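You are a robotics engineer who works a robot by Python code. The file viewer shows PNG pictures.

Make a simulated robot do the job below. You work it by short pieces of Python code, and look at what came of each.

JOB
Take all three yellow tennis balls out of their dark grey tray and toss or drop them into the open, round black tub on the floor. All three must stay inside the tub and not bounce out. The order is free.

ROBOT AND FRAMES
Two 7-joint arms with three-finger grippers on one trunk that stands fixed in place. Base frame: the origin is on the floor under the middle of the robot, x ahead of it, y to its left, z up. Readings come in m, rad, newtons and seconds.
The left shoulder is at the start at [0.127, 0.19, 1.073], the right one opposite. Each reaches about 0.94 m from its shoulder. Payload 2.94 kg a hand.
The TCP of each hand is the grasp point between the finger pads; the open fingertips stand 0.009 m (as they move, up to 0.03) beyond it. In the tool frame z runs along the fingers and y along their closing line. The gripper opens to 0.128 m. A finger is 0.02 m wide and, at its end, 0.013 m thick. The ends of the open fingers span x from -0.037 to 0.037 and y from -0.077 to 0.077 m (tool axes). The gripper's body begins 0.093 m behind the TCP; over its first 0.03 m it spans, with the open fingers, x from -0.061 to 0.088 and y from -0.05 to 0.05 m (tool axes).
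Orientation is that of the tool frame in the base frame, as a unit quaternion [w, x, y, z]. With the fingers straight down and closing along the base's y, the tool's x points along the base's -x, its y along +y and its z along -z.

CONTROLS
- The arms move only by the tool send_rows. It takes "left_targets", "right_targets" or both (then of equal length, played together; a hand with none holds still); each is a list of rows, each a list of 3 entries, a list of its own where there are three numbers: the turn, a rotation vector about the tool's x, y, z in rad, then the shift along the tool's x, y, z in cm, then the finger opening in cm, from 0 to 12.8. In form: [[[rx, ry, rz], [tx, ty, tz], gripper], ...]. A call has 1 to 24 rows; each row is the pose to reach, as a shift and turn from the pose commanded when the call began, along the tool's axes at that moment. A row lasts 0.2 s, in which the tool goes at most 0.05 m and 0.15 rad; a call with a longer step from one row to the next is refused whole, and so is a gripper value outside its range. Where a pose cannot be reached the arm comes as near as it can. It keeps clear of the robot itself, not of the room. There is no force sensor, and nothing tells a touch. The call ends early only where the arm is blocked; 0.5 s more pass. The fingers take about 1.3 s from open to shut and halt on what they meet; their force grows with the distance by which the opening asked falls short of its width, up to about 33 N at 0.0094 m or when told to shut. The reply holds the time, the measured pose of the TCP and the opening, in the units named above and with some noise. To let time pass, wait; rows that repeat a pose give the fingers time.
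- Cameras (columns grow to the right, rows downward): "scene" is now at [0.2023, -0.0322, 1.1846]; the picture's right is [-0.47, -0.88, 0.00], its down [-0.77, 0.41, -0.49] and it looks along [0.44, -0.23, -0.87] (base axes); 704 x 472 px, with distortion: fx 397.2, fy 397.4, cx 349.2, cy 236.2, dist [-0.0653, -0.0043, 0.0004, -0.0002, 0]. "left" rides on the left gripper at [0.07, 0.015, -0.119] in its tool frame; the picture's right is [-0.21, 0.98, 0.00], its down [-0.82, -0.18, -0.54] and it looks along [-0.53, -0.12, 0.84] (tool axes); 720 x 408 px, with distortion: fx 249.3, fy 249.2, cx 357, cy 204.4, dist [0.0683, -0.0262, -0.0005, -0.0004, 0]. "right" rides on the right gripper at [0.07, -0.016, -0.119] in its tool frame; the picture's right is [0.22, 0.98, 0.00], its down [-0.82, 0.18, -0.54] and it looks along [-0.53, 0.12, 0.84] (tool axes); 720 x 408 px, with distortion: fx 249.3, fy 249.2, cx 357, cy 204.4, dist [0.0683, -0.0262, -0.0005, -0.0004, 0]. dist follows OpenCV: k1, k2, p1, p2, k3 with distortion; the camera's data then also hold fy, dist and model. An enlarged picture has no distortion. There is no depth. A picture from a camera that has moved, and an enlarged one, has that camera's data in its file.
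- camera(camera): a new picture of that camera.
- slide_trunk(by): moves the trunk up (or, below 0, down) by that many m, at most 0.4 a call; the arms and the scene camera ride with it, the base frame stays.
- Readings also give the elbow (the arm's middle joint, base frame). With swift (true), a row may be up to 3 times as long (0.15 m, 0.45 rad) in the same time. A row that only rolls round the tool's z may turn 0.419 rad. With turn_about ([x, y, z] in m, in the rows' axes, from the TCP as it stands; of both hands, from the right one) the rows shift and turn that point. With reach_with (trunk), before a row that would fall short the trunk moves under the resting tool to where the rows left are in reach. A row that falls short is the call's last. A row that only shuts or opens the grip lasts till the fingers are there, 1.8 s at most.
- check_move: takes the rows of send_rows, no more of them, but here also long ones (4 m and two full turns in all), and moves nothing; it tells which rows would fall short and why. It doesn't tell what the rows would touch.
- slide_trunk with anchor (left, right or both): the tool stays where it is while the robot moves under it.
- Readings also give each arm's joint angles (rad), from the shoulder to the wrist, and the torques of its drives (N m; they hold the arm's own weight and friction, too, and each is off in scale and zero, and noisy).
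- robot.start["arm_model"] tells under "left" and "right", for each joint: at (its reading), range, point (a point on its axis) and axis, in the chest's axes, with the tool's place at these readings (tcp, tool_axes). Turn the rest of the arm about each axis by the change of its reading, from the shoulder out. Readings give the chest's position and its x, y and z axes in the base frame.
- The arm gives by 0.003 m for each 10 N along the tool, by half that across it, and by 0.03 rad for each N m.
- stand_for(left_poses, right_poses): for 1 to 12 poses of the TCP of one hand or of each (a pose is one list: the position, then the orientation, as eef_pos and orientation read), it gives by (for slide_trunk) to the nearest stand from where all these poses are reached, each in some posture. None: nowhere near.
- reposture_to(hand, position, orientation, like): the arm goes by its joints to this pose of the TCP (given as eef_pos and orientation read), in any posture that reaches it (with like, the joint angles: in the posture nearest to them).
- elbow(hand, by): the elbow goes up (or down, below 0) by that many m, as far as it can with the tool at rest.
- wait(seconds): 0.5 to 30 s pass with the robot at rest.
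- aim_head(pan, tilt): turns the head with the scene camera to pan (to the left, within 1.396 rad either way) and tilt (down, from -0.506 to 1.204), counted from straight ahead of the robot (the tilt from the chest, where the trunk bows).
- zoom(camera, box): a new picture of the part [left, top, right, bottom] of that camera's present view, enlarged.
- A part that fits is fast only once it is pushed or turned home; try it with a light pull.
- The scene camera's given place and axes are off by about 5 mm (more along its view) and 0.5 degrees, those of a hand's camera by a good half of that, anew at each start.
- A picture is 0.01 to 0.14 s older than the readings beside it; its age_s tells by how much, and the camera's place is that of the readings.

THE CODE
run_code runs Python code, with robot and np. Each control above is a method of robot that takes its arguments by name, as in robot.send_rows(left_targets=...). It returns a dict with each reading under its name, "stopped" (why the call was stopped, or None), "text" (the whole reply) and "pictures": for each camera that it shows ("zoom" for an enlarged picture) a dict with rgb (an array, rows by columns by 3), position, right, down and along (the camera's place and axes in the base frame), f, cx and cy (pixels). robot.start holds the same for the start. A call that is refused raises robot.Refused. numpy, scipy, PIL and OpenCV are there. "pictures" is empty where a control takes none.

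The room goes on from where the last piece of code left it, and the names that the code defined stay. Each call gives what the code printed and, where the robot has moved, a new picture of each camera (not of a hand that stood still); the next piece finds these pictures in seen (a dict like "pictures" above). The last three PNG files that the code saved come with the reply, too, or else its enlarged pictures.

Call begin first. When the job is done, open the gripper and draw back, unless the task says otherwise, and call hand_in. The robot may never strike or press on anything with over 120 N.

Request:
begin()

```text
The code runs in /workdir/runs/start0.
t: 0.0
left_eef_pos: [0.5623, -0.0122, 0.9318]
left_orientation: [0.0, 0.0, 1.0, 0.0]
left_gripper_width: 0.1279
left_joint angles: [1.922, 0.756, -0.81, 1.777, 1.499, -2.0, 1.391]
left_joint torques: [22.24, 4.23, 12.97, 3.56, -0.13, -0.18, -0.02]
left_elbow: [0.4778, 0.2853, 1.0302]
right_eef_pos: [0.4527, -0.5009, 1.0019]
right_orientation: [0.0, 0.0, 1.0, 0.0]
right_gripper_width: 0.128
right_joint angles: [0.173, 1.656, 0.915, 1.737, 1.705, -2.011, 0.288]
right_joint torques: [8.54, 17.76, 9.24, -0.71, 0.24, 0.0, 0.13]
right_elbow: [0.155, -0.5553, 1.0928]
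trunk travel left (down, up): [-0.275, 0.272]
chest position: [0.0766, 0.0, 1.0747]
chest axes: [[0.8114, 0.0003, -0.5845], [-0.0004, 1.0, 0.0], [0.5845, 0.0002, 0.8114]]
head pan, tilt: [-0.494, 1.052]
at 0 s; pictures: scene, right, left
```

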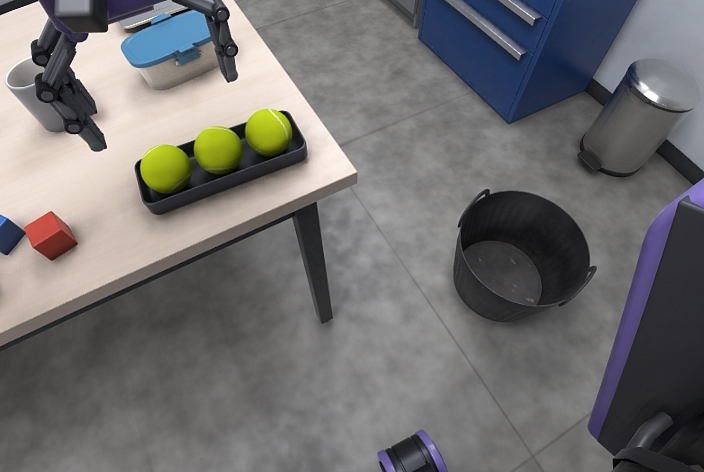

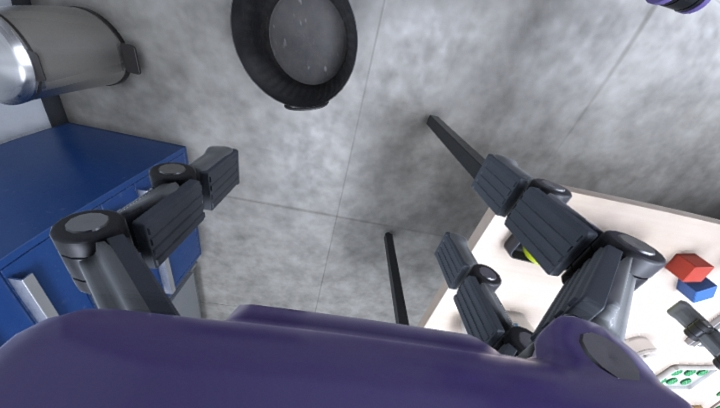

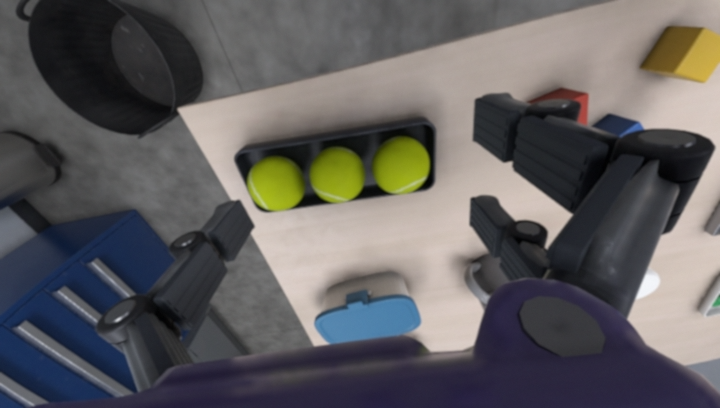

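```python
import cv2, json
from PIL import Image
from scipy.spatial.transform import Rotation as R
S=robot.start
for k,v in S.items():
    if k!='pictures' and k!='text': print(k,v)
for k,p in S['pictures'].items():
    print(k,{a:b for a,b in p.items() if a!='rgb'})
z1=robot.zoom(camera='scene',box=[110,80,350,240])
z2=robot.zoom(camera='scene',box=[410,160,650,340])
z3=robot.zoom(camera='left',box=[210,90,460,240])
print(z1['text'])
for z in (z1,z2,z3):
    print({a:b for a,b in z['pictures']['zoom'].items() if a!='rgb'}, z['pictures']['zoom']['rgb'].shape)
```

```text
stopped None
t 0.0
left_eef_pos [0.5623, -0.0122, 0.9318]
left_orientation [0.0, 0.0, 1.0, 0.0]
left_gripper_width 0.1279
left_joint angles [1.922, 0.756, -0.81, 1.777, 1.499, -2.0, 1.391]
left_joint torques [22.24, 4.23, 12.97, 3.56, -0.13, -0.18, -0.02]
left_elbow [0.4778, 0.2853, 1.0302]
right_eef_pos [0.4527, -0.5009, 1.0019]
right_orientation [0.0, 0.0, 1.0, 0.0]
right_gripper_width 0.128
right_joint angles [0.173, 1.656, 0.915, 1.737, 1.705, -2.011, 0.288]
right_joint torques [8.54, 17.76, 9.24, -0.71, 0.24, 0.0, 0.13]
right_elbow [0.155, -0.5553, 1.0928]
trunk travel left (down, up) [-0.275, 0.272]
chest position [0.0766, 0.0, 1.0747]
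chest axes [[0.8114, 0.0003, -0.5845], [-0.0004, 1.0, 0.0], [0.5845, 0.0002, 0.8114]]
head pan, tilt [-0.494, 1.052]
arm_model {'left': {'at': [1.92126, 0.7559, -0.80913, 1.77622, 1.49976, -2.00085, 1.39033], 'range': [[-1.15192, 2.96706], [-0.40143, 2.56563], [-2.56563, 2.56563], [0.03491, 2.51327], [-2.86234, 2.86234], [-2.00713, 2.00713], [-3.00197, 3.00197]], 'point': [[0.02, 0.1256, 0.0], [0.0403, 0.19, 0.0277], [0.1323, 0.226, 0.074], [0.3492, 0.2836, 0.1988], [0.3634, 0.1921, 0.2619], [0.3381, -0.0122, 0.361], [0.3702, -0.0122, 0.3164]], 'axis': [[0.0, -0.9553, -0.2955], [-0.3433, -0.2776, 0.8973], [-0.8433, -0.3296, -0.4246], [0.5338, -0.4218, -0.7329], [0.1109, 0.8941, -0.4338], [-0.7983, -0.1799, -0.5748], [-0.5843, 0.0, 0.8115]], 'slides': [False, False, False, False, False, False, False], 'tcp': [0.4772, -0.0122, 0.1679], 'tool_axes': [[-0.8115, -0.0004, -0.5843], [-0.0004, 1.0, -0.0002], [0.5843, 0.0, -0.8115]]}, 'right': {'at': [0.17244, 1.65579, 0.91543, 1.73678, 1.70536, -2.00992, 0.2885], 'range': [[-1.15192, 2.96706], [-0.40143, 2.56563], [-2.56563, 2.56563], [0.03491, 2.51327], [-2.86234, 2.86234], [-2.00713, 2.00713], [-3.00197, 3.00197]], 'point': [[0.02, -0.1256, 0.0], [0.0237, -0.1985, 0.0003], [0.0277, -0.3072, 0.0099], [0.0517, -0.5579, 0.0598], [0.1041, -0.5604, 0.1587], [0.2081, -0.5014, 0.3534], [0.2403, -0.5014, 0.3088]], 'axis': [[0.0, -0.9553, 0.2955], [-0.9852, -0.0507, -0.1639], [0.0366, -0.9955, 0.0879], [-0.8832, 0.0089, 0.4689], [0.4551, 0.258, 0.8523], [0.2308, -0.9586, 0.1669], [0.5849, -0.0004, -0.8111]], 'slides': [False, False, False, False, False, False, False], 'tcp': [0.3473, -0.5015, 0.1603], 'tool_axes': [[-0.8111, -0.0004, -0.5849], [-0.0001, 1.0, -0.0005], [0.5849, -0.0004, -0.8111]]}}
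scene {'position': array([ 0.2023, -0.0322,  1.1846]), 'right': array([-0.4743, -0.8804,  0.    ]), 'down': array([-0.765 ,  0.4121, -0.495 ]), 'along': array([ 0.4358, -0.2348, -0.8689]), 'f': 397.2, 'cx': 349.2, 'cy': 236.2, 'fy': 397.4, 'dist': array([-0.0653, -0.0043,  0.0004, -0.0002,  0.    ]), 'model': 'radial', 'age_s': 0.023}
right {'position': array([ 0.3849, -0.5168,  1.1199]), 'right': array([-2.160e-01,  9.764e-01,  3.000e-04]), 'down': array([0.8216, 0.1816, 0.5402]), 'along': array([ 0.5274,  0.117 , -0.8415]), 'f': 249.3, 'cx': 357.0, 'cy': 204.4, 'fy': 249.2, 'dist': array([ 0.0683, -0.0262, -0.0005, -0.0004,  0.    ]), 'model': 'radial', 'age_s': 0.038}
left {'position': array([0.4932, 0.0041, 1.0531]), 'right': array([2.134e-01, 9.770e-01, 5.000e-04]), 'down': array([ 0.8218, -0.1797,  0.5407]), 'along': array([ 0.5283, -0.115 , -0.8412]), 'f': 249.3, 'cx': 357.0, 'cy': 204.4, 'fy': 249.2, 'dist': array([ 0.0683, -0.0262, -0.0005, -0.0004,  0.    ]), 'model': 'radial', 'age_s': 0.029}
2.82 times; it has an f, cx and cy of its own
{'position': array([ 0.2023, -0.0322,  1.1846]), 'right': array([-0.4743, -0.8804,  0.    ]), 'down': array([-0.765 ,  0.4121, -0.495 ]), 'along': array([ 0.4358, -0.2348, -0.8689]), 'f': 1121.1, 'cx': 701.6, 'cy': 460.5, 'age_s': 0.023} (474, 704, 3)
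{'position': array([ 0.2023, -0.0322,  1.1846]), 'right': array([-0.4743, -0.8804,  0.    ]), 'down': array([-0.765 ,  0.4121, -0.495 ]), 'along': array([ 0.4358, -0.2348, -0.8689]), 'f': 995.8, 'cx': -120.8, 'cy': 200.5, 'age_s': 0.023} (474, 704, 3)
{'position': array([0.4932, 0.0041, 1.0531]), 'right': array([2.134e-01, 9.770e-01, 5.000e-04]), 'down': array([ 0.8218, -0.1797,  0.5407]), 'along': array([ 0.5283, -0.115 , -0.8412]), 'f': 691.2, 'cx': 418.2, 'cy': 312.8, 'age_s': 0.029} (411, 720, 3)
at 0 s; pictures: 002_zoom.png, 003_zoom.png, 004_zoom.png
```

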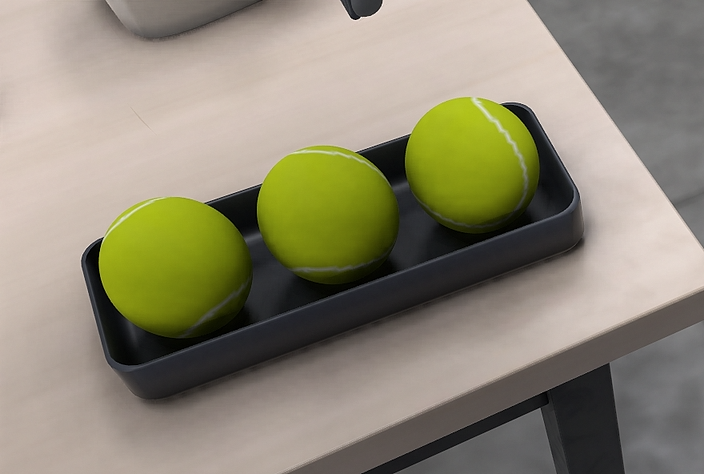

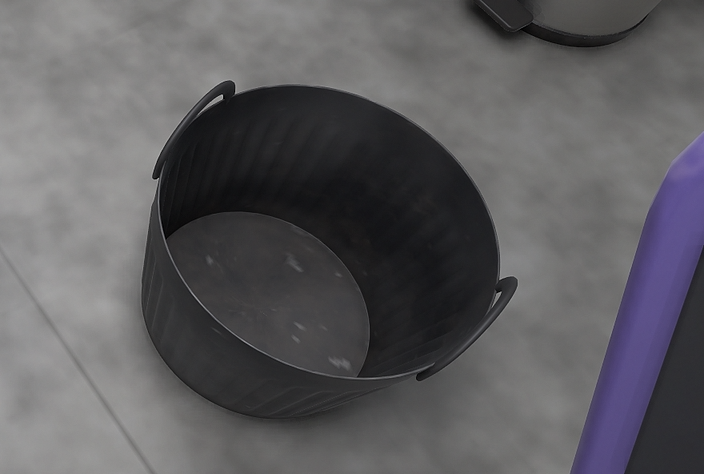

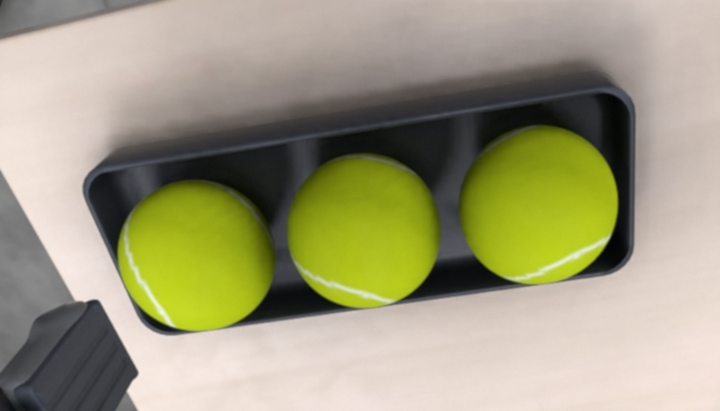

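```python
from scipy.optimize import least_squares
from scipy import ndimage as ndi
np.set_printoptions(precision=4,suppress=True,linewidth=150)
def rays(p,uv):
    uv=np.atleast_2d(np.array(uv,float))
    K=np.array([[p['f'],0,p['cx']],[0,p.get('fy',p['f']),p['cy']],[0,0,1]])
    d=p.get('dist',np.zeros(5))
    n=cv2.undistortPoints(uv.reshape(-1,1,2),K,np.array(d,float)).reshape(-1,2)
    r=n[:,:1]*p['right']+n[:,1:]*p['down']+p['along']
    return r/np.linalg.norm(r,axis=1,keepdims=True)
def proj(p,X):
    X=np.atleast_2d(np.array(X,float))-p['position']
    c=np.stack([X@p['right'],X@p['down'],X@p['along']],1)
    K=np.array([[p['f'],0,p['cx']],[0,p.get('fy',p['f']),p['cy']],[0,0,1]])
    return cv2.projectPoints(c,np.zeros(3),np.zeros(3),K,np.array(p.get('dist',np.zeros(5)),float))[0].reshape(-1,2)
def onz(p,uv,z):
    r=rays(p,uv); return p['position']+r*((z-p['position'][2])/r[:,2:3])
def tri(obs):
    A=np.zeros((3,3));b=np.zeros(3);L=[]
    for p,uv in obs:
        r=rays(p,uv)[0] if len(uv)==2 else uv
        M=np.eye(3)-np.outer(r,r);A+=M;b+=M@p['position'];L.append((M,p['position']))
    X=np.linalg.solve(A,b)
    return X,[round(float(np.linalg.norm(M@(X-o))),4) for M,o in L]
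def ballmask(p):
    h=cv2.cvtColor(np.ascontiguousarray(p['rgb']),cv2.COLOR_RGB2HSV)
    m=(h[...,0]>26)&(h[...,0]<45)&(h[...,1]>120)&(h[...,2]>35)
    return m
def balls(p,minA=300):
    m=ballmask(p)
    m=ndi.binary_fill_holes(ndi.binary_closing(m,iterations=2))
    lab,n=ndi.label(m);out=[]
    for i in range(1,n+1):
        mm=(lab==i)
        if mm.sum()<minA: continue
        c=max(cv2.findContours(mm.astype(np.uint8),cv2.RETR_EXTERNAL,cv2.CHAIN_APPROX_NONE)[0],key=len).reshape(-1,2)
        r=rays(p,c);d=r.mean(0);d/=np.linalg.norm(d)
        def res(x):
            dd=x[:3]/np.linalg.norm(x[:3]);return np.append((np.arccos(np.clip(r@dd,-1,1))-x[3])*p['f'],np.linalg.norm(x[:3])-1)
        s=least_squares(res,np.append(d,np.arccos(r@d).mean()),loss='cauchy',f_scale=0.7)
        dd=s.x[:3]/np.linalg.norm(s.x[:3]);out.append((dd,s.x[3]+0.5/p['f'],c.mean(0)))
    return out
P1,P2,P3=[z['pictures']['zoom'] for z in (z1,z2,z3)]
b1=sorted(balls(P1),key=lambda b:b[2][0]);b3=sorted(balls(P3),key=lambda b:-b[2][0])
print(len(b1),len(b3))
BALL=[]
for a,b in zip(b1,b3):
    X,e=tri([(P1,a[0]),(P3,b[0])]);BALL.append(X)
    print(X,e,'r',np.linalg.norm(X-P1['position'])*np.sin(a[1]),np.linalg.norm(X-P3['position'])*np.sin(b[1]))
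    print('  by size',P1['position']+a[0]*0.0335/np.sin(a[1]),P3['position']+b[0]*0.0335/np.sin(b[1]))
sc,lc,rc=[S['pictures'][k] for k in ('scene','left','right')]
print('table corner',tri([(sc,(357,174)),(lc,(178,108))]))
print('tray near-left rim',tri([(P1,(122,368)),(P3,(622,91))]))
print('tray near-right rim',tri([(P1,(577,201)),(P3,(90,175))]))
print('tray far-left rim',tri([(P1,(85,250)),(P3,(627,265))]))
print('tray far-right rim',tri([(P1,(522,104)),(P3,(158,331))]))
print('tub handle',tri([(P2,(190,113)),(rc,(306,108)),(lc,(158,127))]))
rim=[(160,200),(165,245),(200,302),(260,353),(330,376),(400,376),(470,335),(498,270),(488,213),(450,155),(400,115),(340,91),(290,85),(245,91)]
for z in (0.15,0.2,0.25,0.3):
    X=onz(P2,rim,z)[:,:2]
    s=least_squares(lambda x:np.linalg.norm(X-x[:2],axis=1)-x[2],[*X.mean(0),.15]);print(z,s.x,np.abs(s.fun).max())
bot=[(168,237),(200,217),(240,211),(290,222),(330,248),(360,290),(370,330),(360,372)]
X=onz(P2,bot,0.005)[:,:2]
s=least_squares(lambda x:np.linalg.norm(X-x[:2],axis=1)-x[2],[*X.mean(0),.15]);print('bottom',s.x,np.abs(s.fun).max())
```

```text
3 4
[0.6338 0.028  0.7561] [0.0021, 0.0021] r 0.03392912890846181 0.03641809196308698
  by size [0.6286 0.0252 0.7615] [0.6224 0.028  0.78  ]
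[ 0.6267 -0.0504  0.7606] [0.0003, 0.0003] r 0.0335495832965294 0.03551974679637413
  by size [ 0.626  -0.0501  0.7612] [ 0.6192 -0.0476  0.7773]
[ 0.6489 -0.0971  0.7299] [0.0349, 0.0349] r 0.03568783339699711 0.034794122546799415
  by size [ 0.621  -0.1254  0.7632] [ 0.6449 -0.0606  0.7344]
table corner (array([ 0.5144, -0.2144,  0.7352]), [0.0024, 0.0024])
tray near-left rim (array([0.5892, 0.0682, 0.7549]), [0.0036, 0.0036])
tray near-right rim (array([ 0.5735, -0.1617,  0.7637]), [0.0002, 0.0002])
tray far-left rim (array([0.683 , 0.0693, 0.7413]), [0.0031, 0.0031])
tray far-right rim (array([ 0.6616, -0.1701,  0.7538]), [0.0021, 0.0021])
tub handle (array([ 0.5912, -0.6359,  0.2696]), [0.0042, 0.0031, 0.0069])
0.15 [ 0.4479 -0.7633  0.1962] 0.003008250022838027
0.2 [ 0.4361 -0.728   0.1867] 0.0028628677488720944
0.25 [ 0.4242 -0.6927  0.1772] 0.0027174854745178334
0.3 [ 0.4123 -0.6573  0.1678] 0.0025721031990137977
bottom [ 0.4251 -0.7026  0.142 ] 0.0007486470264175815
at 0 s; pictures: none, as the robot has not moved
```

```python
def save(name,img): Image.fromarray(np.ascontiguousarray(img)).save(name)
ims=[];HV=[]
for pan,tilt in [(0.0,0.35),(0.9,0.5),(-1.1,0.6),(0,1.15)]:
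    r=robot.aim_head(pan=pan,tilt=tilt)
    p=r['pictures'].get('scene') or robot.camera(camera='scene')['pictures']['scene']
    HV.append(p);ims.append(p['rgb'])
print(r['text'])
save('around.png',np.vstack([np.hstack(ims[:2]),np.hstack(ims[2:])]))
for z in (0.5,0.4,0.3,0.2,0.15,0.1,0.06):
    try:
        print(z,robot.stand_for(right_poses=[[0.424,-0.695,z,0,0,1,0]])['text'])
    except Exception as e: print(z,e)
```

```text
t: 7.1
left_eef_pos: [0.5623, -0.0122, 0.9318]
left_orientation: [0.0, -0.001, 1.0, 0.0]
left_gripper_width: 0.1279
left_joint angles: [1.922, 0.756, -0.81, 1.777, 1.499, -2.0, 1.391]
left_joint torques: [21.94, 4.77, 11.91, 2.89, -0.09, -0.28, -0.1]
left_elbow: [0.4778, 0.2853, 1.0302]
right_eef_pos: [0.4525, -0.5011, 1.0018]
right_orientation: [0.0, 0.0, 1.0, 0.0]
right_gripper_width: 0.128
right_joint angles: [0.173, 1.656, 0.916, 1.737, 1.705, -2.011, 0.288]
right_joint torques: [8.55, 17.75, 9.24, -0.71, 0.24, 0.0, 0.15]
right_elbow: [0.155, -0.5553, 1.0928]
trunk travel left (down, up): [-0.275, 0.272]
chest position: [0.0766, 0.0, 1.0747]
chest axes: [[0.8114, 0.0, -0.5845], [0.0, 1.0, 0.0], [0.5845, 0.0, 0.8114]]
head pan, tilt: [0.0, 1.15]
0.5 by: -0.2
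0.4 by: -0.2
0.3 by: -0.2
0.2 by: None
0.15 by: None
0.1 by: None
0.06 by: None
at 7 s; pictures: scene, around.png
```

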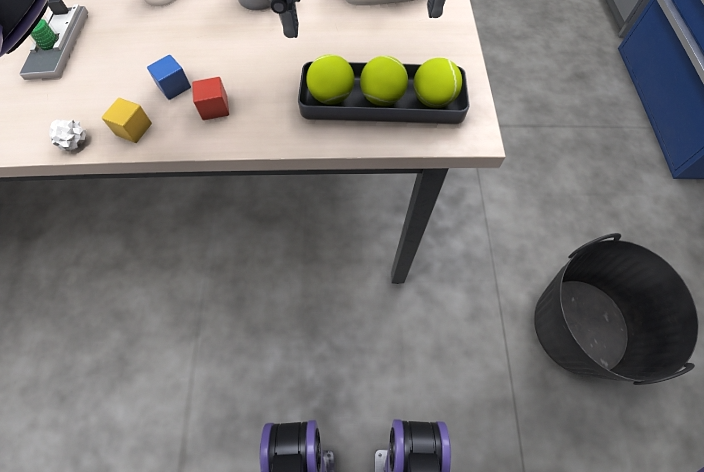

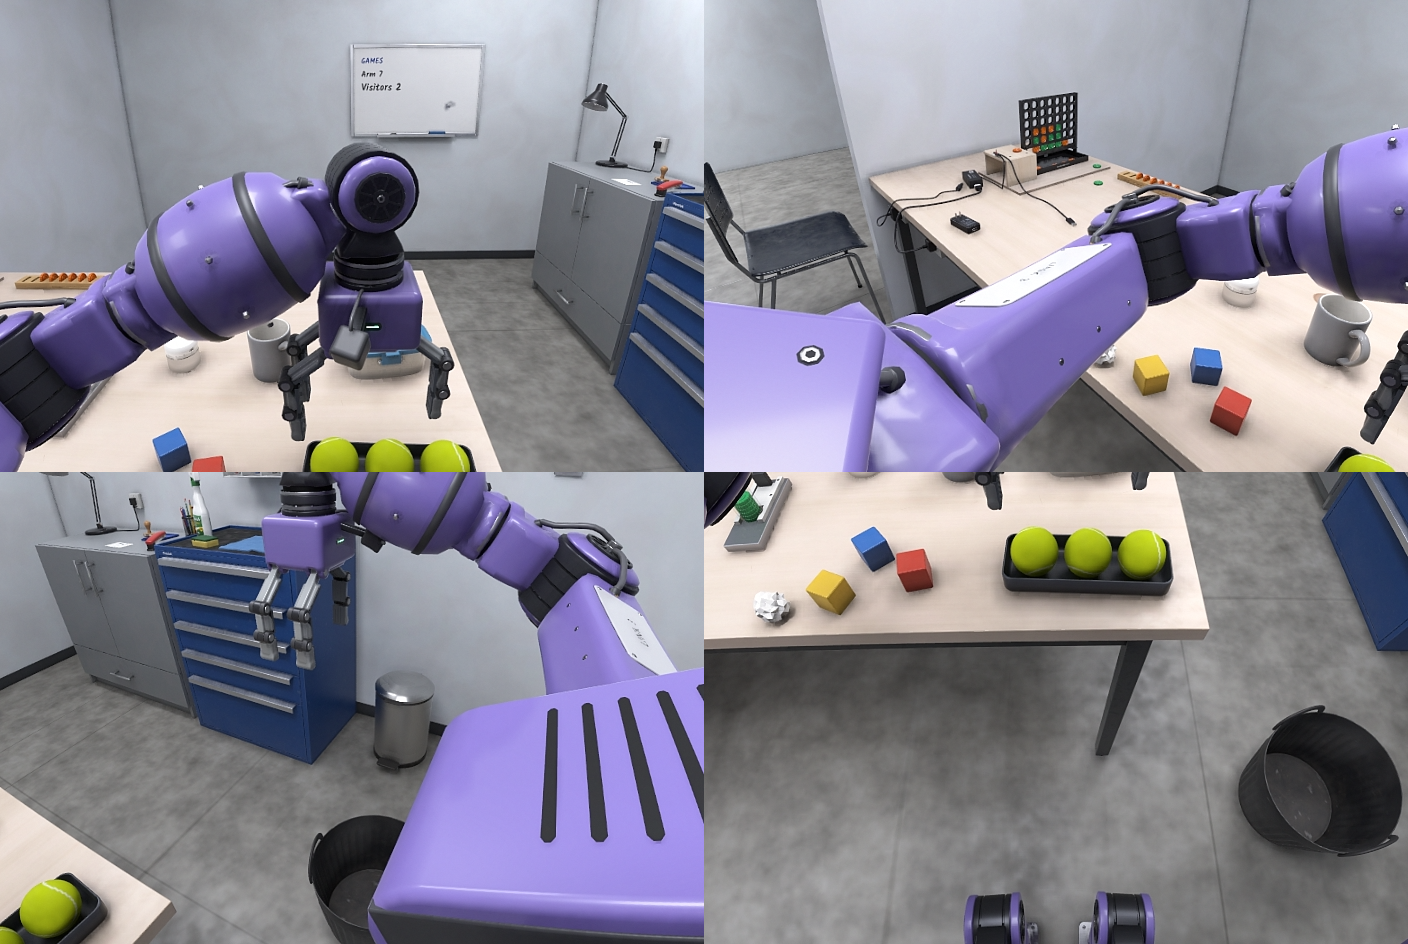

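```python
ST=dict(r)
def upd(r):
    global ST
    if 'right_eef_pos' in r: ST=dict(r)
    return r
def q2R(q): return R.from_quat([q[1],q[2],q[3],q[0]]).as_matrix()
def R2q(M):
    q=R.from_matrix(M).as_quat();return [float(q[3]),float(q[0]),float(q[1]),float(q[2])]
def pose(h): return np.array(ST[h+'_eef_pos']),q2R(ST[h+'_orientation'])
GRIP={'left':12.8,'right':12.8}
def mkrows(h,way,step=0.03,astep=0.1,grip=None):
    p0,R0=pose(h);g=GRIP[h] if grip is None else grip
    rows=[];pa,Ra=p0,R0
    for p,Rb in way:
        p=np.array(p,float);Rb=Ra if Rb is None else Rb
        rv=R.from_matrix(Ra.T@Rb).as_rotvec()
        n=max(1,int(np.ceil(max(np.linalg.norm(p-pa)/step,np.linalg.norm(rv)/astep))))
        for i in range(1,n+1):
            t=i/n;pp=pa+(p-pa)*t;RR=Ra@R.from_rotvec(rv*t).as_matrix()
            rows.append([R.from_matrix(R0.T@RR).as_rotvec().tolist(),(R0.T@(pp-p0)*100).tolist(),float(g)])
        pa,Ra=p,Rb
    return rows
def show(r,h):
    print('t',r['t'],'stop',r['stopped'],h,np.array(r[h+'_eef_pos']),np.array(r[h+'_orientation']),'w',r[h+'_gripper_width'],'q',np.array(r[h+'_joint angles']),'elbow',r[h+'_elbow'],'chest',r['chest position'])
def go(h,way,step=0.03,astep=0.1,grip=None,**kw):
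    rows=mkrows(h,way,step,astep,grip)
    assert len(rows)<=24,len(rows)
    if grip is not None: GRIP[h]=grip
    r=upd(robot.send_rows(**{h+'_targets':rows},**kw));show(r,h);return r
def chk(h,way,step=0.05,astep=0.15):
    rows=mkrows(h,way,step,astep)
    print(len(rows),robot.check_move(**{h+'_targets':rows})['text'])
def setgrip(h,g):
    GRIP[h]=g
    r=upd(robot.send_rows(**{h+'_targets':[[[0,0,0],[0,0,0],float(g)]]}));show(r,h);return r
DOWN=q2R([0,0,1,0])
def Rz(a): return R.from_euler('z',a,degrees=True).as_matrix()
def Ry(a): return R.from_euler('y',a,degrees=True).as_matrix()
def Rx(a): return R.from_euler('x',a,degrees=True).as_matrix()
AM=S['arm_model']
def fk(h,q,cp=None,ca=None):
    m=AM[h];cp=np.array(ST['chest position'] if cp is None else cp);C=np.array(ST['chest axes'] if ca is None else ca).T
    Rr=np.eye(3);t=np.zeros(3);pts=[]
    for i in range(7):
        a=np.array(m['axis'][i]);a=a/np.linalg.norm(a);p=np.array(m['point'][i])
        pts.append(Rr@p+t)
        Ri=R.from_rotvec(a*(q[i]-m['at'][i])).as_matrix()
        t=t+Rr@(p-Ri@p);Rr=Rr@Ri
    tcp=Rr@np.array(m['tcp'])+t;T=Rr@np.array(m['tool_axes']).T
    return cp+C@tcp,C@T,np.array([cp+C@p for p in pts])
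for h in ('left','right'): print(*fk(h,ST[h+'_joint angles']),sep='\n')
chk('left',[((0.45,0.25,0.95),DOWN),((0.28,0.48,0.95),DOWN)])
chk('left',[((0.45,0.25,0.95),Rz(20)@DOWN),((0.25,0.50,0.95),Rz(50)@DOWN)])
```

```text
[ 0.562  -0.0124  0.9321]
[[-1.     -0.0005  0.0014]
 [-0.0005  1.     -0.    ]
 [-0.0014  0.0001 -1.    ]]
[[ 0.0928  0.1256  1.063 ]
 [ 0.1255  0.19    1.0736]
 [ 0.2272  0.226   1.0575]
 [ 0.4762  0.2836  1.0321]
 [ 0.5245  0.192   1.075 ]
 [ 0.5616 -0.0124  1.1701]
 [ 0.5617 -0.0124  1.1151]]
[ 0.452  -0.5015  1.0022]
[[-1.     -0.0012  0.0007]
 [-0.0012  1.     -0.0012]
 [-0.0007 -0.0011 -1.    ]]
[[ 0.0928 -0.1256  1.063 ]
 [ 0.096  -0.1985  1.0611]
 [ 0.1049 -0.3072  1.0666]
 [ 0.1536 -0.5579  1.0931]
 [ 0.2538 -0.5603  1.1428]
 [ 0.4519 -0.5012  1.2402]
 [ 0.452  -0.5013  1.1852]]
12 left hand would fall short: row 12 (row 12: joint 2 at its end (1 is at the shoulder); short by 0.035 m and 0.0 rad; another posture of the arm reaches the last pose; with reach_with the robot looks for a place from which the rows are in reach)
13 left hand would fall short: row 12, 13 (row 12: joint 2 at its end (1 is at the shoulder); short by 0.031 m and 0.052 rad; another posture of the arm reaches the last pose; with reach_with the robot looks for a place from which the rows are in reach)
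at 7 s; pictures: scene
```

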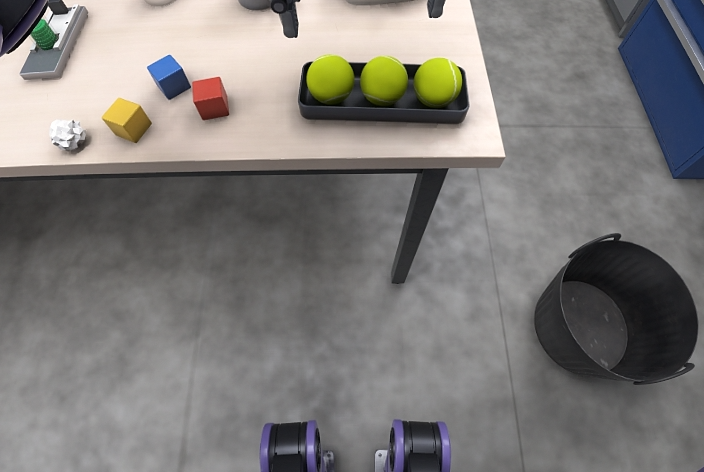

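```python
chk('left',[((0.48,0.3,0.95),DOWN),((0.25,0.62,0.95),Rz(30)@DOWN)])
chk('left',[((0.48,0.3,0.95),DOWN),((0.33,0.58,0.95),Rz(30)@DOWN),((0.15,0.66,0.95),Rz(60)@DOWN)])
r=upd(robot.aim_head(pan=1.39,tilt=0.8));a=r['pictures']['scene']['rgb']
r=upd(robot.aim_head(pan=1.39,tilt=0.2));b=r['pictures']['scene']['rgb']
save('leftside.png',np.hstack([a,b]))
r=upd(robot.aim_head(pan=-0.1,tilt=0.85))
```

```text
15 left hand would fall short: row 14, 15 (row 14: joint 2 at its end (1 is at the shoulder); short by 0.048 m and 0.07 rad; another posture of the arm reaches the last pose; with reach_with the robot looks for a place from which the rows are in reach)
18 left hand would fall short: row 15, 16, 17, 18 (row 15: joint 2 at its end (1 is at the shoulder); short by 0.014 m and 0.035 rad; another posture of the arm reaches the last pose; with reach_with the robot looks for a place from which the rows are in reach)
Traceback (most recent call last):
  File "code5", line 4, in <module>
    r=upd(robot.aim_head(pan=1.39,tilt=0.8));a=r['pictures']['scene']['rgb']
                                               ~~~~~~~~~~~~~^^^^^^^^^
KeyError: 'scene'
at 9 s; pictures: scene
```

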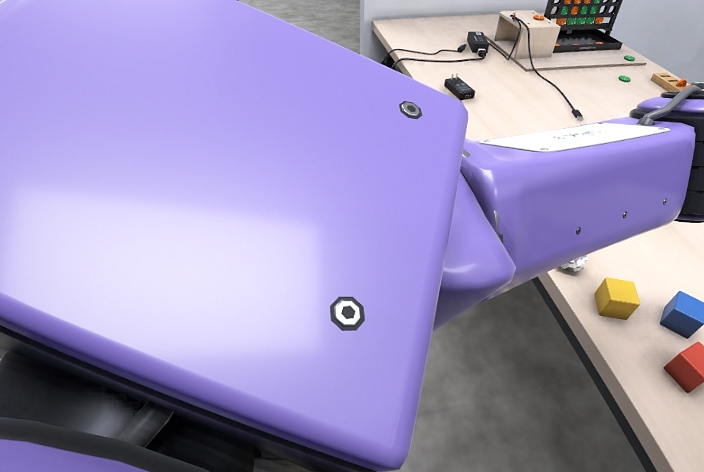

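```python
def cam(c): return robot.camera(camera=c)['pictures'][c]
upd(robot.aim_head(pan=1.39,tilt=0.25));b=cam('scene')['rgb']
save('leftside.png',b)
upd(robot.aim_head(pan=0.6,tilt=0.7))
r=go('left',[((0.48,0.3,0.95),DOWN),((0.36,0.54,0.95),Rz(25)@DOWN)])
```

```text
t 16.4 stop None left [0.362  0.5417 0.9507] [-0.001 -0.215  0.977 -0.002] w 0.1279 q [ 1.724  2.452 -1.283  1.969  2.012 -1.396  0.4  ] elbow [0.0281, 0.5021, 1.2349] chest [0.0783, 0.0003, 1.0748]
at 16 s; pictures: scene, left, leftside.png
```

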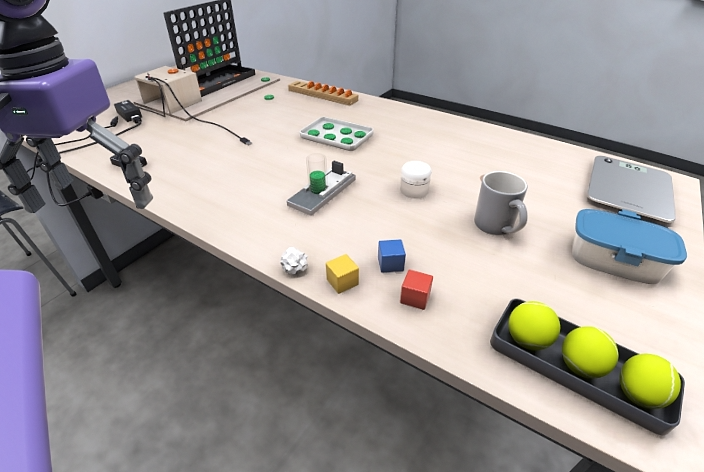

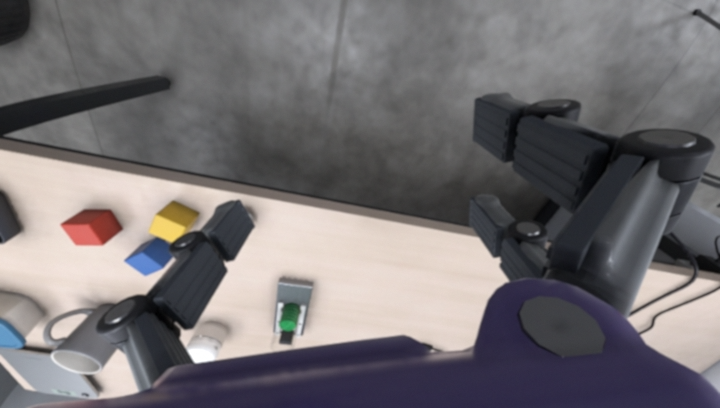

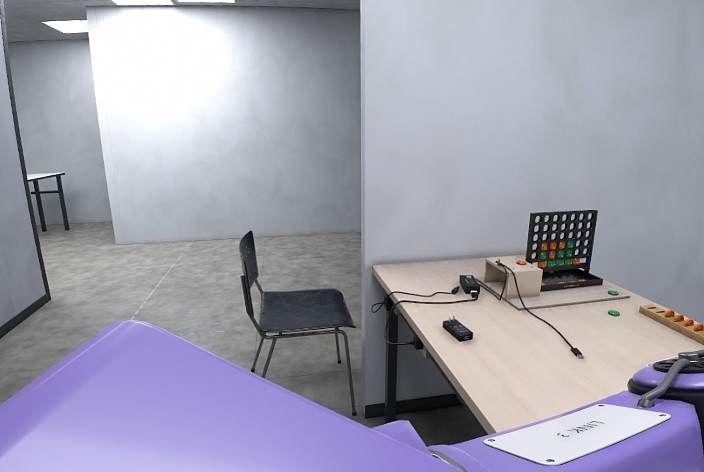

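```python
print('edge',onz(seen['left'],[(10,150),(200,185),(460,233),(680,272)],0.73))
print('edge',onz(seen['scene'],[(150,222),(350,338),(570,466)],0.73))
chk('left',[((0.27,0.66,0.90),Rz(45)@DOWN)])
chk('left',[((0.30,0.64,0.92),Rz(35)@DOWN)])
chk('left',[((0.25,0.72,0.90),Rz(55)@DOWN)])
r=upd(robot.slide_trunk(by=-0.1));print(r['text'])
```

```text
edge [[0.5245 0.0846 0.73  ]
 [0.5241 0.3327 0.73  ]
 [0.5238 0.7584 0.73  ]
 [0.5194 1.1901 0.73  ]]
edge [[ 0.5002  0.7278  0.73  ]
 [ 0.5     0.2425  0.73  ]
 [ 0.4928 -0.0685  0.73  ]]
4 every row is in reach
3 every row is in reach
5 every row is in reach
t: 18.2
left_eef_pos: [0.3609, 0.5417, 0.851]
left_orientation: [0.0, -0.215, 0.977, -0.001]
left_gripper_width: 0.1279
left_joint angles: [1.785, 2.562, -1.281, 2.016, 2.04, -1.375, 0.356]
left_joint torques: [-2.68, 7.34, 11.79, -2.48, -0.32, 0.02, -0.08]
left_elbow: [0.0311, 0.4876, 1.1393]
right_eef_pos: [0.4527, -0.502, 0.9023]
right_orientation: [0.0, 0.0, 1.0, 0.0]
right_gripper_width: 0.128
right_joint angles: [-0.045, 1.623, 1.232, 1.794, 1.733, -2.016, 0.297]
right_joint torques: [5.9, 14.0, 8.82, -0.61, 0.15, 0.09, 0.13]
right_elbow: [0.1558, -0.5594, 0.9929]
trunk travel left (down, up): [-0.175, 0.372]
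chest position: [0.1046, 0.0007, 0.9723]
chest axes: [[0.7536, 0.0, -0.6573], [0.0, 1.0, 0.0], [0.6573, 0.0, 0.7536]]
head pan, tilt: [0.599, 0.698]
at 18 s; pictures: scene, right, left
```

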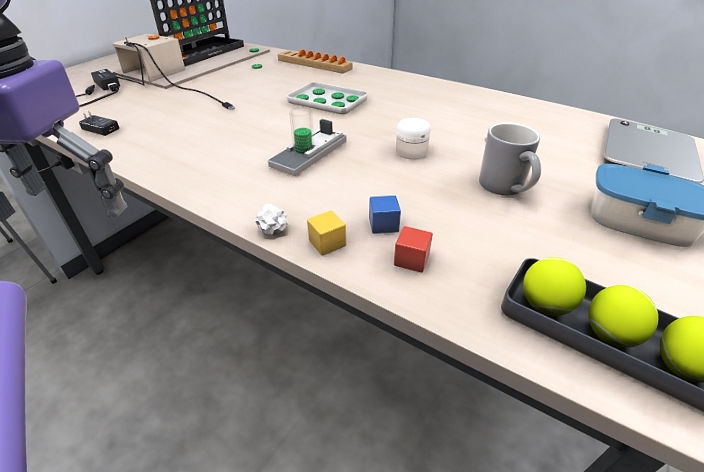

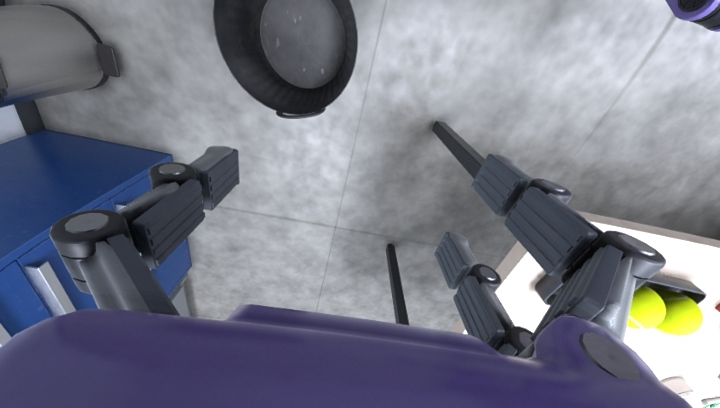

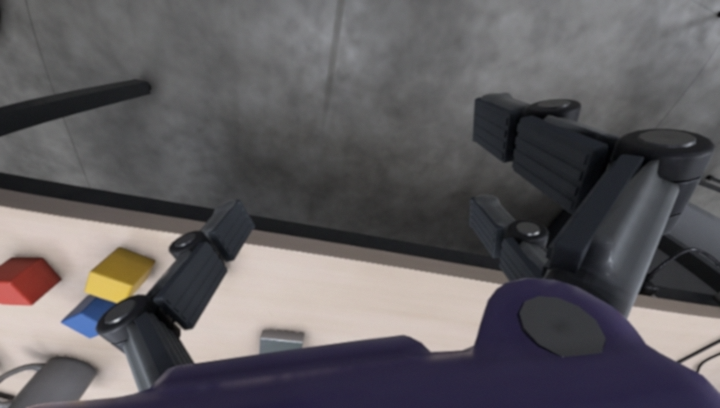

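```python
for p,a in [((0.22,0.74,0.78),55),((0.15,0.76,0.75),65),((0.25,0.72,0.78),50),((0.2,0.78,0.8),60)]:
    chk('left',[((0.34,0.66,0.83),Rz(35)@DOWN),(p,Rz(a)@DOWN)])
```

```text
7 left hand would fall short: row 6, 7 (row 6: the arm would meet the robot's body; short by 0.015 m and 0.035 rad; another posture of the arm reaches the last pose; with reach_with the robot looks for a place from which the rows are in reach)
8 left hand would fall short: row 5, 6, 7, 8 (row 5: joint 2 at its end (1 is at the shoulder); short by 0.03 m and 0.07 rad; another posture of the arm reaches the last pose; with reach_with the robot looks for a place from which the rows are in reach)
6 every row is in reach
7 every row is in reach
at 18 s; pictures: scene
```

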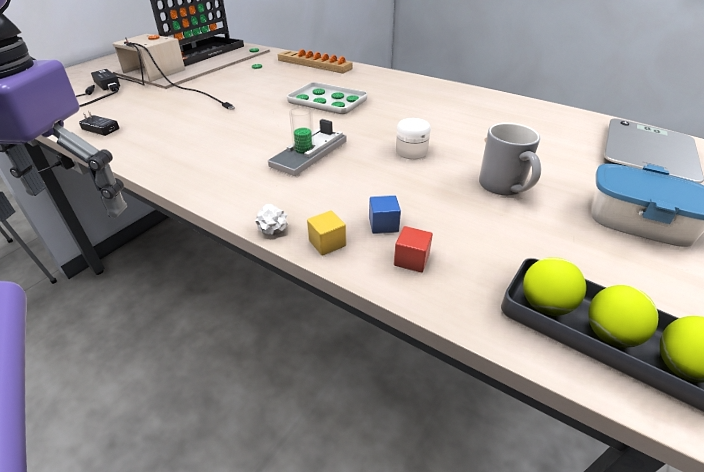

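```python
r=go('left',[((0.34,0.66,0.83),Rz(35)@DOWN),((0.26,0.74,0.80),Rz(50)@DOWN)])
r=upd(robot.elbow(hand='left',by=-0.15));show(r,'left')
```

```text
t 20.4 stop None left [0.2599 0.7397 0.7997] [ 0.002 -0.424  0.906  0.   ] w 0.1279 q [ 1.815  2.525 -1.705  1.461  2.115 -1.269  0.136] elbow [0.0359, 0.4997, 1.1213] chest [0.1051, 0.0007, 0.9726]
t 21.7 stop None left [0.2604 0.7394 0.7996] [ 0.001 -0.424  0.906  0.001] w 0.1279 q [ 2.217  2.56  -1.744  1.461  1.812 -1.496  0.236] elbow [0.0073, 0.5129, 1.0526] chest [0.1036, -0.0019, 0.9724]
at 22 s; pictures: scene, left
```

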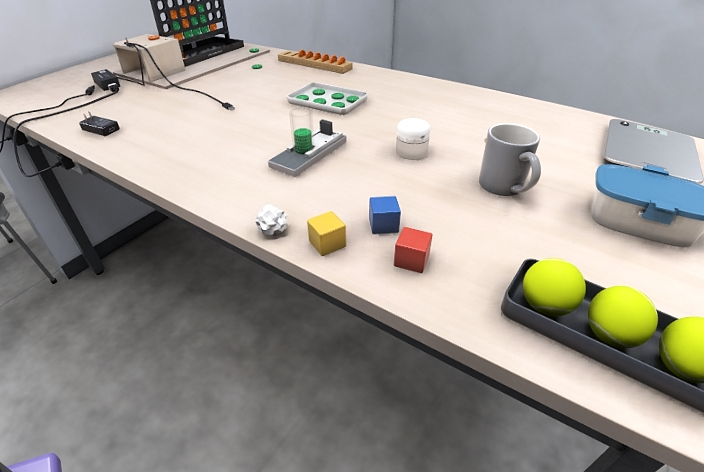

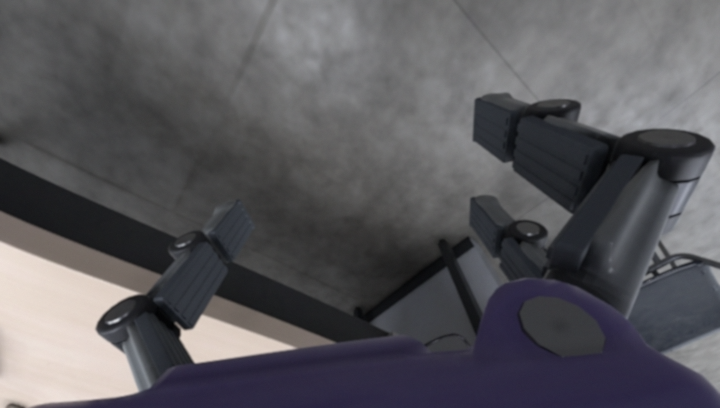

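```python
r=go('right',[((0.42,-0.66,0.78),DOWN)])
upd(robot.aim_head(pan=-0.75,tilt=0.95))
T1=cam('right')
r=upd(robot.slide_trunk(by=-0.175));print(r['text'])
```

```text
t 23.6 stop None right [ 0.4206 -0.6595  0.7792] [ 0.    -0.001  1.     0.001] w 0.128 q [-0.347  1.497  1.147  1.492  1.607 -1.676 -0.204] elbow [0.101, -0.5654, 0.9812] chest [0.1051, -0.0002, 0.9695]
t: 28.7
left_eef_pos: [0.2614, 0.7381, 0.6253]
left_orientation: [0.0, -0.422, 0.906, -0.002]
left_gripper_width: 0.1279
left_joint angles: [1.199, 2.559, -1.733, 1.501, 2.854, -0.955, -0.365]
left_joint torques: [-5.59, 20.77, 3.5, -5.44, -0.14, 0.07, -0.04]
left_elbow: [0.1722, 0.4599, 1.0316]
right_eef_pos: [0.4197, -0.6605, 0.6066]
right_orientation: [-0.001, 0.0, 1.0, -0.001]
right_gripper_width: 0.128
right_joint angles: [-0.349, 1.36, 1.285, 1.606, 1.574, -1.703, -0.215]
right_joint torques: [-0.31, 7.76, 9.97, 0.26, 0.19, 0.02, 0.12]
right_elbow: [0.0982, -0.559, 0.8005]
trunk travel left (down, up): [0.0, 0.547]
chest position: [0.153, 0.0003, 0.8045]
chest axes: [[0.6749, 0.0, -0.7379], [0.0, 1.0, 0.0], [0.7379, 0.0, 0.6749]]
head pan, tilt: [-0.75, 0.949]
at 29 s; pictures: scene, right, left
```

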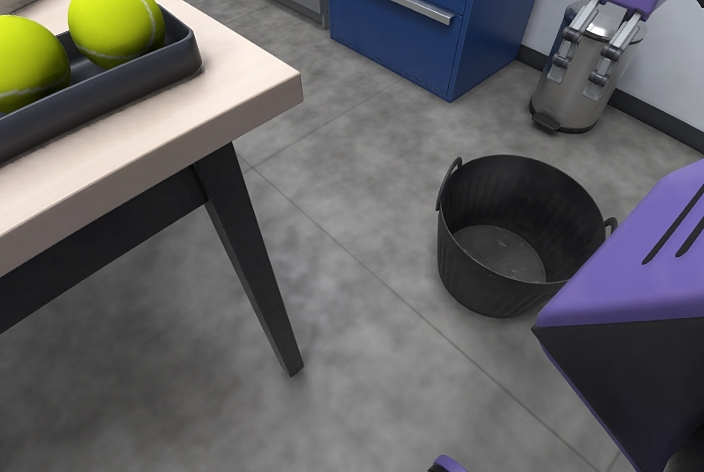

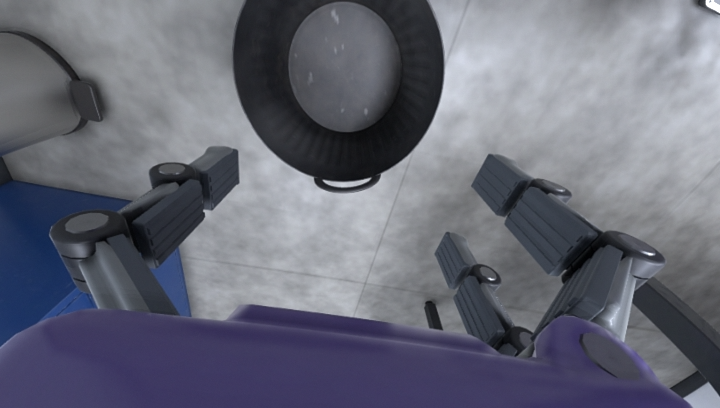

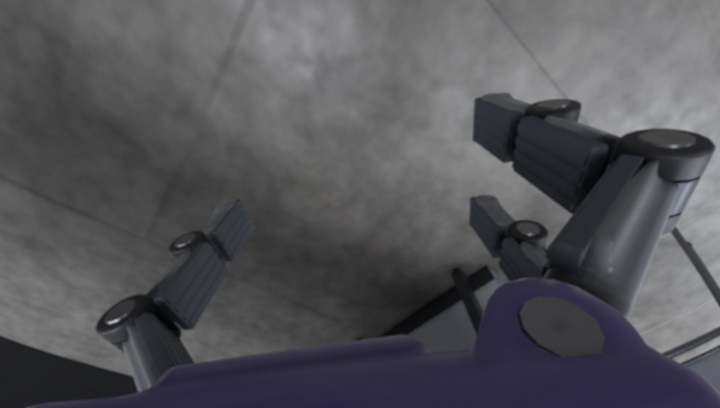

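```python
sc2,rc2=seen['scene'],seen['right']
rimS=[(441,200),(452,173),(480,157),(510,155),(550,166),(585,192),(603,222),(550,283),(515,279),(480,264),(452,238)]
rimR=[(246,3),(235,35),(234,70),(243,110),(265,147),(295,170),(340,182),(385,171),(415,147),(436,105),(444,60),(440,25),(430,2)]
def res(x):
    o=[]
    for p,uv in ((P2,rim),(sc2,rimS),(rc2,rimR)):
        X=onz(p,uv,x[2])[:,:2];o+=list(np.linalg.norm(X-x[:2],axis=1)-x[3])
    return o
s=least_squares(res,[.42,-.69,.24,.177]);print('rim',s.x,np.abs(s.fun).max())
botR=[(340,2),(305,20),(289,65),(300,105),(345,132),(385,113),(401,70),(385,20)]
X=onz(rc2,botR,0.005)[:,:2]
s2=least_squares(lambda x:np.linalg.norm(X-x[:2],axis=1)-x[2],[*X.mean(0),.15]);print('bottom',s2.x,np.abs(s2.fun).max())
print('shoulder',fk('right',ST['right_joint angles'])[2])
az=np.degrees(np.arctan2(-0.70+0.19,0.424-0.18));print(az)
def tilt(a,base=DOWN,az=az):
    ax=np.array([np.sin(np.radians(az)),-np.cos(np.radians(az)),0])
    return R.from_rotvec(ax*np.radians(a)).as_matrix()@base
print(tilt(20)[:,2])
for a in (0,15,25):
  for z in (0.2,0.15,0.10,0.07):
    print(a,z,end=' ');chk('right',[((0.42,-0.67,0.40),tilt(a)),((0.424,-0.69,z),tilt(a))])
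```

```text
rim [ 0.4253 -0.6915  0.2486  0.1774] 0.004872433195624248
bottom [ 0.4275 -0.6905  0.1421] 0.00266242189023852
shoulder [[ 0.1665 -0.1253  0.7897]
 [ 0.1624 -0.1979  0.796 ]
 [ 0.1355 -0.3037  0.7961]
 [ 0.1028 -0.5583  0.8005]
 [ 0.2003 -0.6115  0.8149]
 [ 0.4217 -0.6594  0.845 ]
 [ 0.4217 -0.6595  0.79  ]]
-64.43208481025675
[ 0.1476 -0.3085 -0.9397]
0 0.2 10 right hand would fall short: row 8, 9, 10 (row 8: the arm would meet the robot's body; short by 0.026 m and 0.0 rad; another posture of the arm reaches the last pose; with reach_with the robot looks for a place from which the rows are in reach)
0 0.15 11 right hand would fall short: row 8, 9, 10, 11 (row 8: joint 1, 5 at its end (1 is at the shoulder); short by 0.03 m and 0.0 rad; another posture of the arm reaches the last pose; with reach_with the robot looks for a place from which the rows are in reach)
0 0.1 12 right hand would fall short: row 8, 9, 10, 11, 12 (row 8: the arm would meet the robot's body; short by 0.033 m and 0.0 rad; no clear posture reaches the last pose from here; it does with the tool turned by [-0.524, 0.0, 0.0] rad about the base axes; with reach_with the robot looks for a place from which the rows are in reach)
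0 0.07 12 right hand would fall short: row 8, 9, 10, 11, 12 (row 8: joint 1, 5 at its end (1 is at the shoulder); short by 0.045 m and 0.0 rad; no clear posture reaches the last pose from here; with reach_with the robot looks for a place from which the rows are in reach)
15 0.2 10 right hand would fall short: row 9, 10 (row 9: the arm would meet the robot's body; short by 0.033 m and 0.0 rad; another posture of the arm reaches the last pose; with reach_with the robot looks for a place from which the rows are in reach)
15 0.15 11 right hand would fall short: row 9, 10, 11 (row 9: the arm would meet the robot's body; short by 0.037 m and 0.0 rad; another posture of the arm reaches the last pose; with reach_with the robot looks for a place from which the rows are in reach)
15 0.1 12 right hand would fall short: row 9, 10, 11, 12 (row 9: the arm would meet the robot's body; short by 0.039 m and 0.0 rad; another posture of the arm reaches the last pose; with reach_with the robot looks for a place from which the rows are in reach)
15 0.07 12 right hand would fall short: row 8, 9, 10, 11, 12 (row 8: joint 1 at its end (1 is at the shoulder); short by 0.009 m and 0.0 rad; another posture of the arm reaches the last pose; with reach_with the robot looks for a place from which the rows are in reach)
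25 0.2 10 right hand would fall short: row 9, 10 (row 9: the arm would meet the robot's body; short by 0.028 m and 0.0 rad; another posture of the arm reaches the last pose; with reach_with the robot looks for a place from which the rows are in reach)
25 0.15 11 right hand would fall short: row 9, 10, 11 (row 9: the arm would meet the robot's body; short by 0.03 m and 0.0 rad; another posture of the arm reaches the last pose; with reach_with the robot looks for a place from which the rows are in reach)
25 0.1 12 right hand would fall short: row 9, 10, 11, 12 (row 9: the arm would meet the robot's body; short by 0.033 m and 0.0 rad; another posture of the arm reaches the last pose; with reach_with the robot looks for a place from which the rows are in reach)
25 0.07 12 right hand would fall short: row 8, 9, 10, 11, 12 (row 8: the arm would meet the robot's body; short by 0.007 m and 0.0 rad; another posture of the arm reaches the last pose; with reach_with the robot looks for a place from which the rows are in reach)
at 29 s; pictures: scene
```

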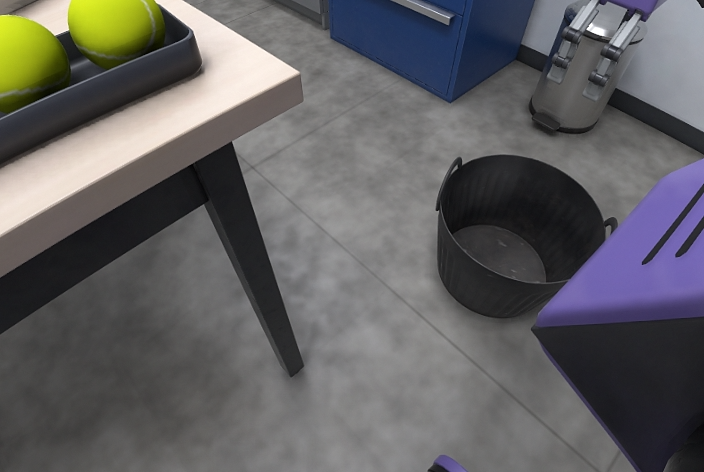

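```python
TUB=np.array([0.426,-0.691])
CH_LOW=(ST['chest position'],ST['chest axes'])
def ik(h,p,Rm,q0,ch=None,w=0.002):
    rg=np.array(AM[h]['range']);ch=ch or (None,None)
    def f(q):
        a,b,_=fk(h,q,*ch)
        return np.concatenate([a-p,0.3*R.from_matrix(Rm.T@b).as_rotvec(),w*(q-q0)])
    s=least_squares(f,np.clip(q0,rg[:,0]+.021,rg[:,1]-.021),bounds=(rg[:,0]+.02,rg[:,1]-.02))
    return s.x,np.linalg.norm(s.fun[:6])
rng=np.random.default_rng(0);rg=np.array(AM['right']['range'])
sol=[]
for i in range(50):
    q,e=ik('right',np.array([*TUB,0.15]),tilt(18),rng.uniform(rg[:,0],rg[:,1]))
    if e<0.002: sol.append(q)
for q in sorted(sol,key=lambda q:q[0]): print(np.round(q,2),fk('right',q)[2][3])
```

```text
[ 0.42  1.03  0.05  1.1   0.88 -0.75 -0.17] [ 0.1552 -0.4992  0.5789]
[ 0.42  1.01  0.08  1.1  -2.28  0.76  2.96] [ 0.1535 -0.4963  0.5748]
[ 0.43  0.94  0.19  1.1   0.8  -0.82 -0.25] [ 0.1478 -0.4842  0.5591]
[ 0.48  0.8   0.42  1.1   0.65 -0.92 -0.41] [ 0.1442 -0.4536  0.5251]
[ 0.49  0.79  0.44  1.1  -2.5   0.93  2.72] [ 0.1446 -0.451   0.5225]
[ 0.49  0.79  0.44  1.1  -2.51  0.93  2.72] [ 0.1447 -0.4501  0.5216]
[ 0.54  1.33 -0.61  1.11 -1.99  0.45 -2.98] [ 0.2157 -0.5345  0.6483]
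[ 0.57  0.66  0.67  1.1   0.48 -1.02 -0.59] [ 0.1554 -0.4158  0.4913]
[ 0.63  0.59  0.81  1.11  0.38 -1.06 -0.7 ] [ 0.1683 -0.3946  0.4758]
[ 0.65  1.4  -0.84  1.11  1.21 -0.37  0.24] [ 0.2381 -0.5366  0.6622]
[ 0.67  1.41 -0.88  1.11 -1.93  0.35 -2.88] [ 0.2423 -0.5367  0.6645]
[ 0.67  1.41 -0.89  1.11  1.22 -0.35  0.26] [ 0.2423 -0.5367  0.6647]
[ 0.69  0.54  0.92  1.11 -2.84  1.09  2.36] [ 0.1813 -0.3788  0.466 ]
[ 0.69  0.54  0.92  1.11 -2.84  1.09  2.36] [ 0.1814 -0.3788  0.466 ]
[ 0.69  0.54  0.93  1.11  0.29 -1.09 -0.8 ] [ 0.1831 -0.3768  0.4648]
[ 0.79  1.45 -1.11  1.11  1.25 -0.28  0.34] [ 0.2622 -0.5357  0.6739]
[ 1.03  1.48 -1.51  1.12 -1.88  0.17 -2.64] [ 0.2949 -0.5299  0.6845]
[1.19 0.42 1.78 1.12 2.84 1.09 1.7 ] [ 0.3306 -0.3055  0.4655]
[ 1.23  1.47 -1.84  1.12  1.1  -0.08  0.8 ] [ 0.3216 -0.5216  0.6893]
[ 1.27  1.46 -1.92  1.12  0.94 -0.06  0.99] [ 0.3278 -0.5193  0.69  ]
[ 1.3   1.45 -1.97  1.12 -2.37  0.05 -1.96] [ 0.332  -0.5175  0.6903]
[1.32 0.46 2.   1.11 2.69 1.03 1.53] [ 0.3706 -0.3067  0.4868]
[ 1.33  1.45 -2.02  1.11 -2.68  0.04 -1.63] [ 0.3366 -0.5155  0.6905]
[ 1.34  1.45 -2.04  1.11  0.33 -0.04  1.65] [ 0.3382 -0.5148  0.6905]
[ 1.35  1.44 -2.04  1.11 -2.84  0.03 -1.45] [ 0.3385 -0.5146  0.6905]
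[ 1.35  1.44 -2.05  1.11  0.27 -0.03  1.72] [ 0.339  -0.5144  0.6905]
[1.36 0.48 2.07 1.11 2.65 1.01 1.48] [ 0.382  -0.3089  0.4949]
[ 1.38  1.43 -2.11  1.11 -0.28 -0.03  2.3 ] [ 0.3441 -0.512   0.6905]
[ 1.42  0.52  2.18  1.11 -0.56 -0.97 -1.74] [ 0.3985 -0.3141  0.5085]
[ 1.43  1.42 -2.19  1.11 -0.84 -0.05  2.9 ] [ 0.3514 -0.5083  0.6902]
[ 1.44  1.42 -2.21  1.11 -0.91 -0.05  2.98] [ 0.3528 -0.5076  0.69  ]
[ 1.44  1.42 -2.21  1.11 -0.91 -0.05  2.98] [ 0.353  -0.5075  0.69  ]
[ 1.48  1.4  -2.29  1.11  2.02  0.08  0.09] [ 0.3601 -0.5035  0.6893]
[ 1.59  1.33 -2.55  1.1   1.88  0.17  0.38] [ 0.384  -0.4879  0.6846]
[1.59 0.7  2.55 1.1  2.34 0.8  1.14] [ 0.4393 -0.3477  0.5639]
[1.59 0.7  2.55 1.1  2.34 0.8  1.14] [ 0.4393 -0.3478  0.5639]
[ 1.59  0.7   2.55  1.1  -0.8  -0.8  -2.01] [ 0.4394 -0.3477  0.5639]
[ 1.59  0.7   2.55  1.1  -0.8  -0.8  -2.01] [ 0.4394 -0.3476  0.5639]
[1.59 0.7  2.55 1.1  2.34 0.8  1.14] [ 0.4394 -0.3477  0.5639]
[ 1.59  0.7   2.55  1.1  -0.8  -0.8  -2.01] [ 0.4394 -0.3477  0.5639]
at 29 s; pictures: none, as the robot has not moved
```

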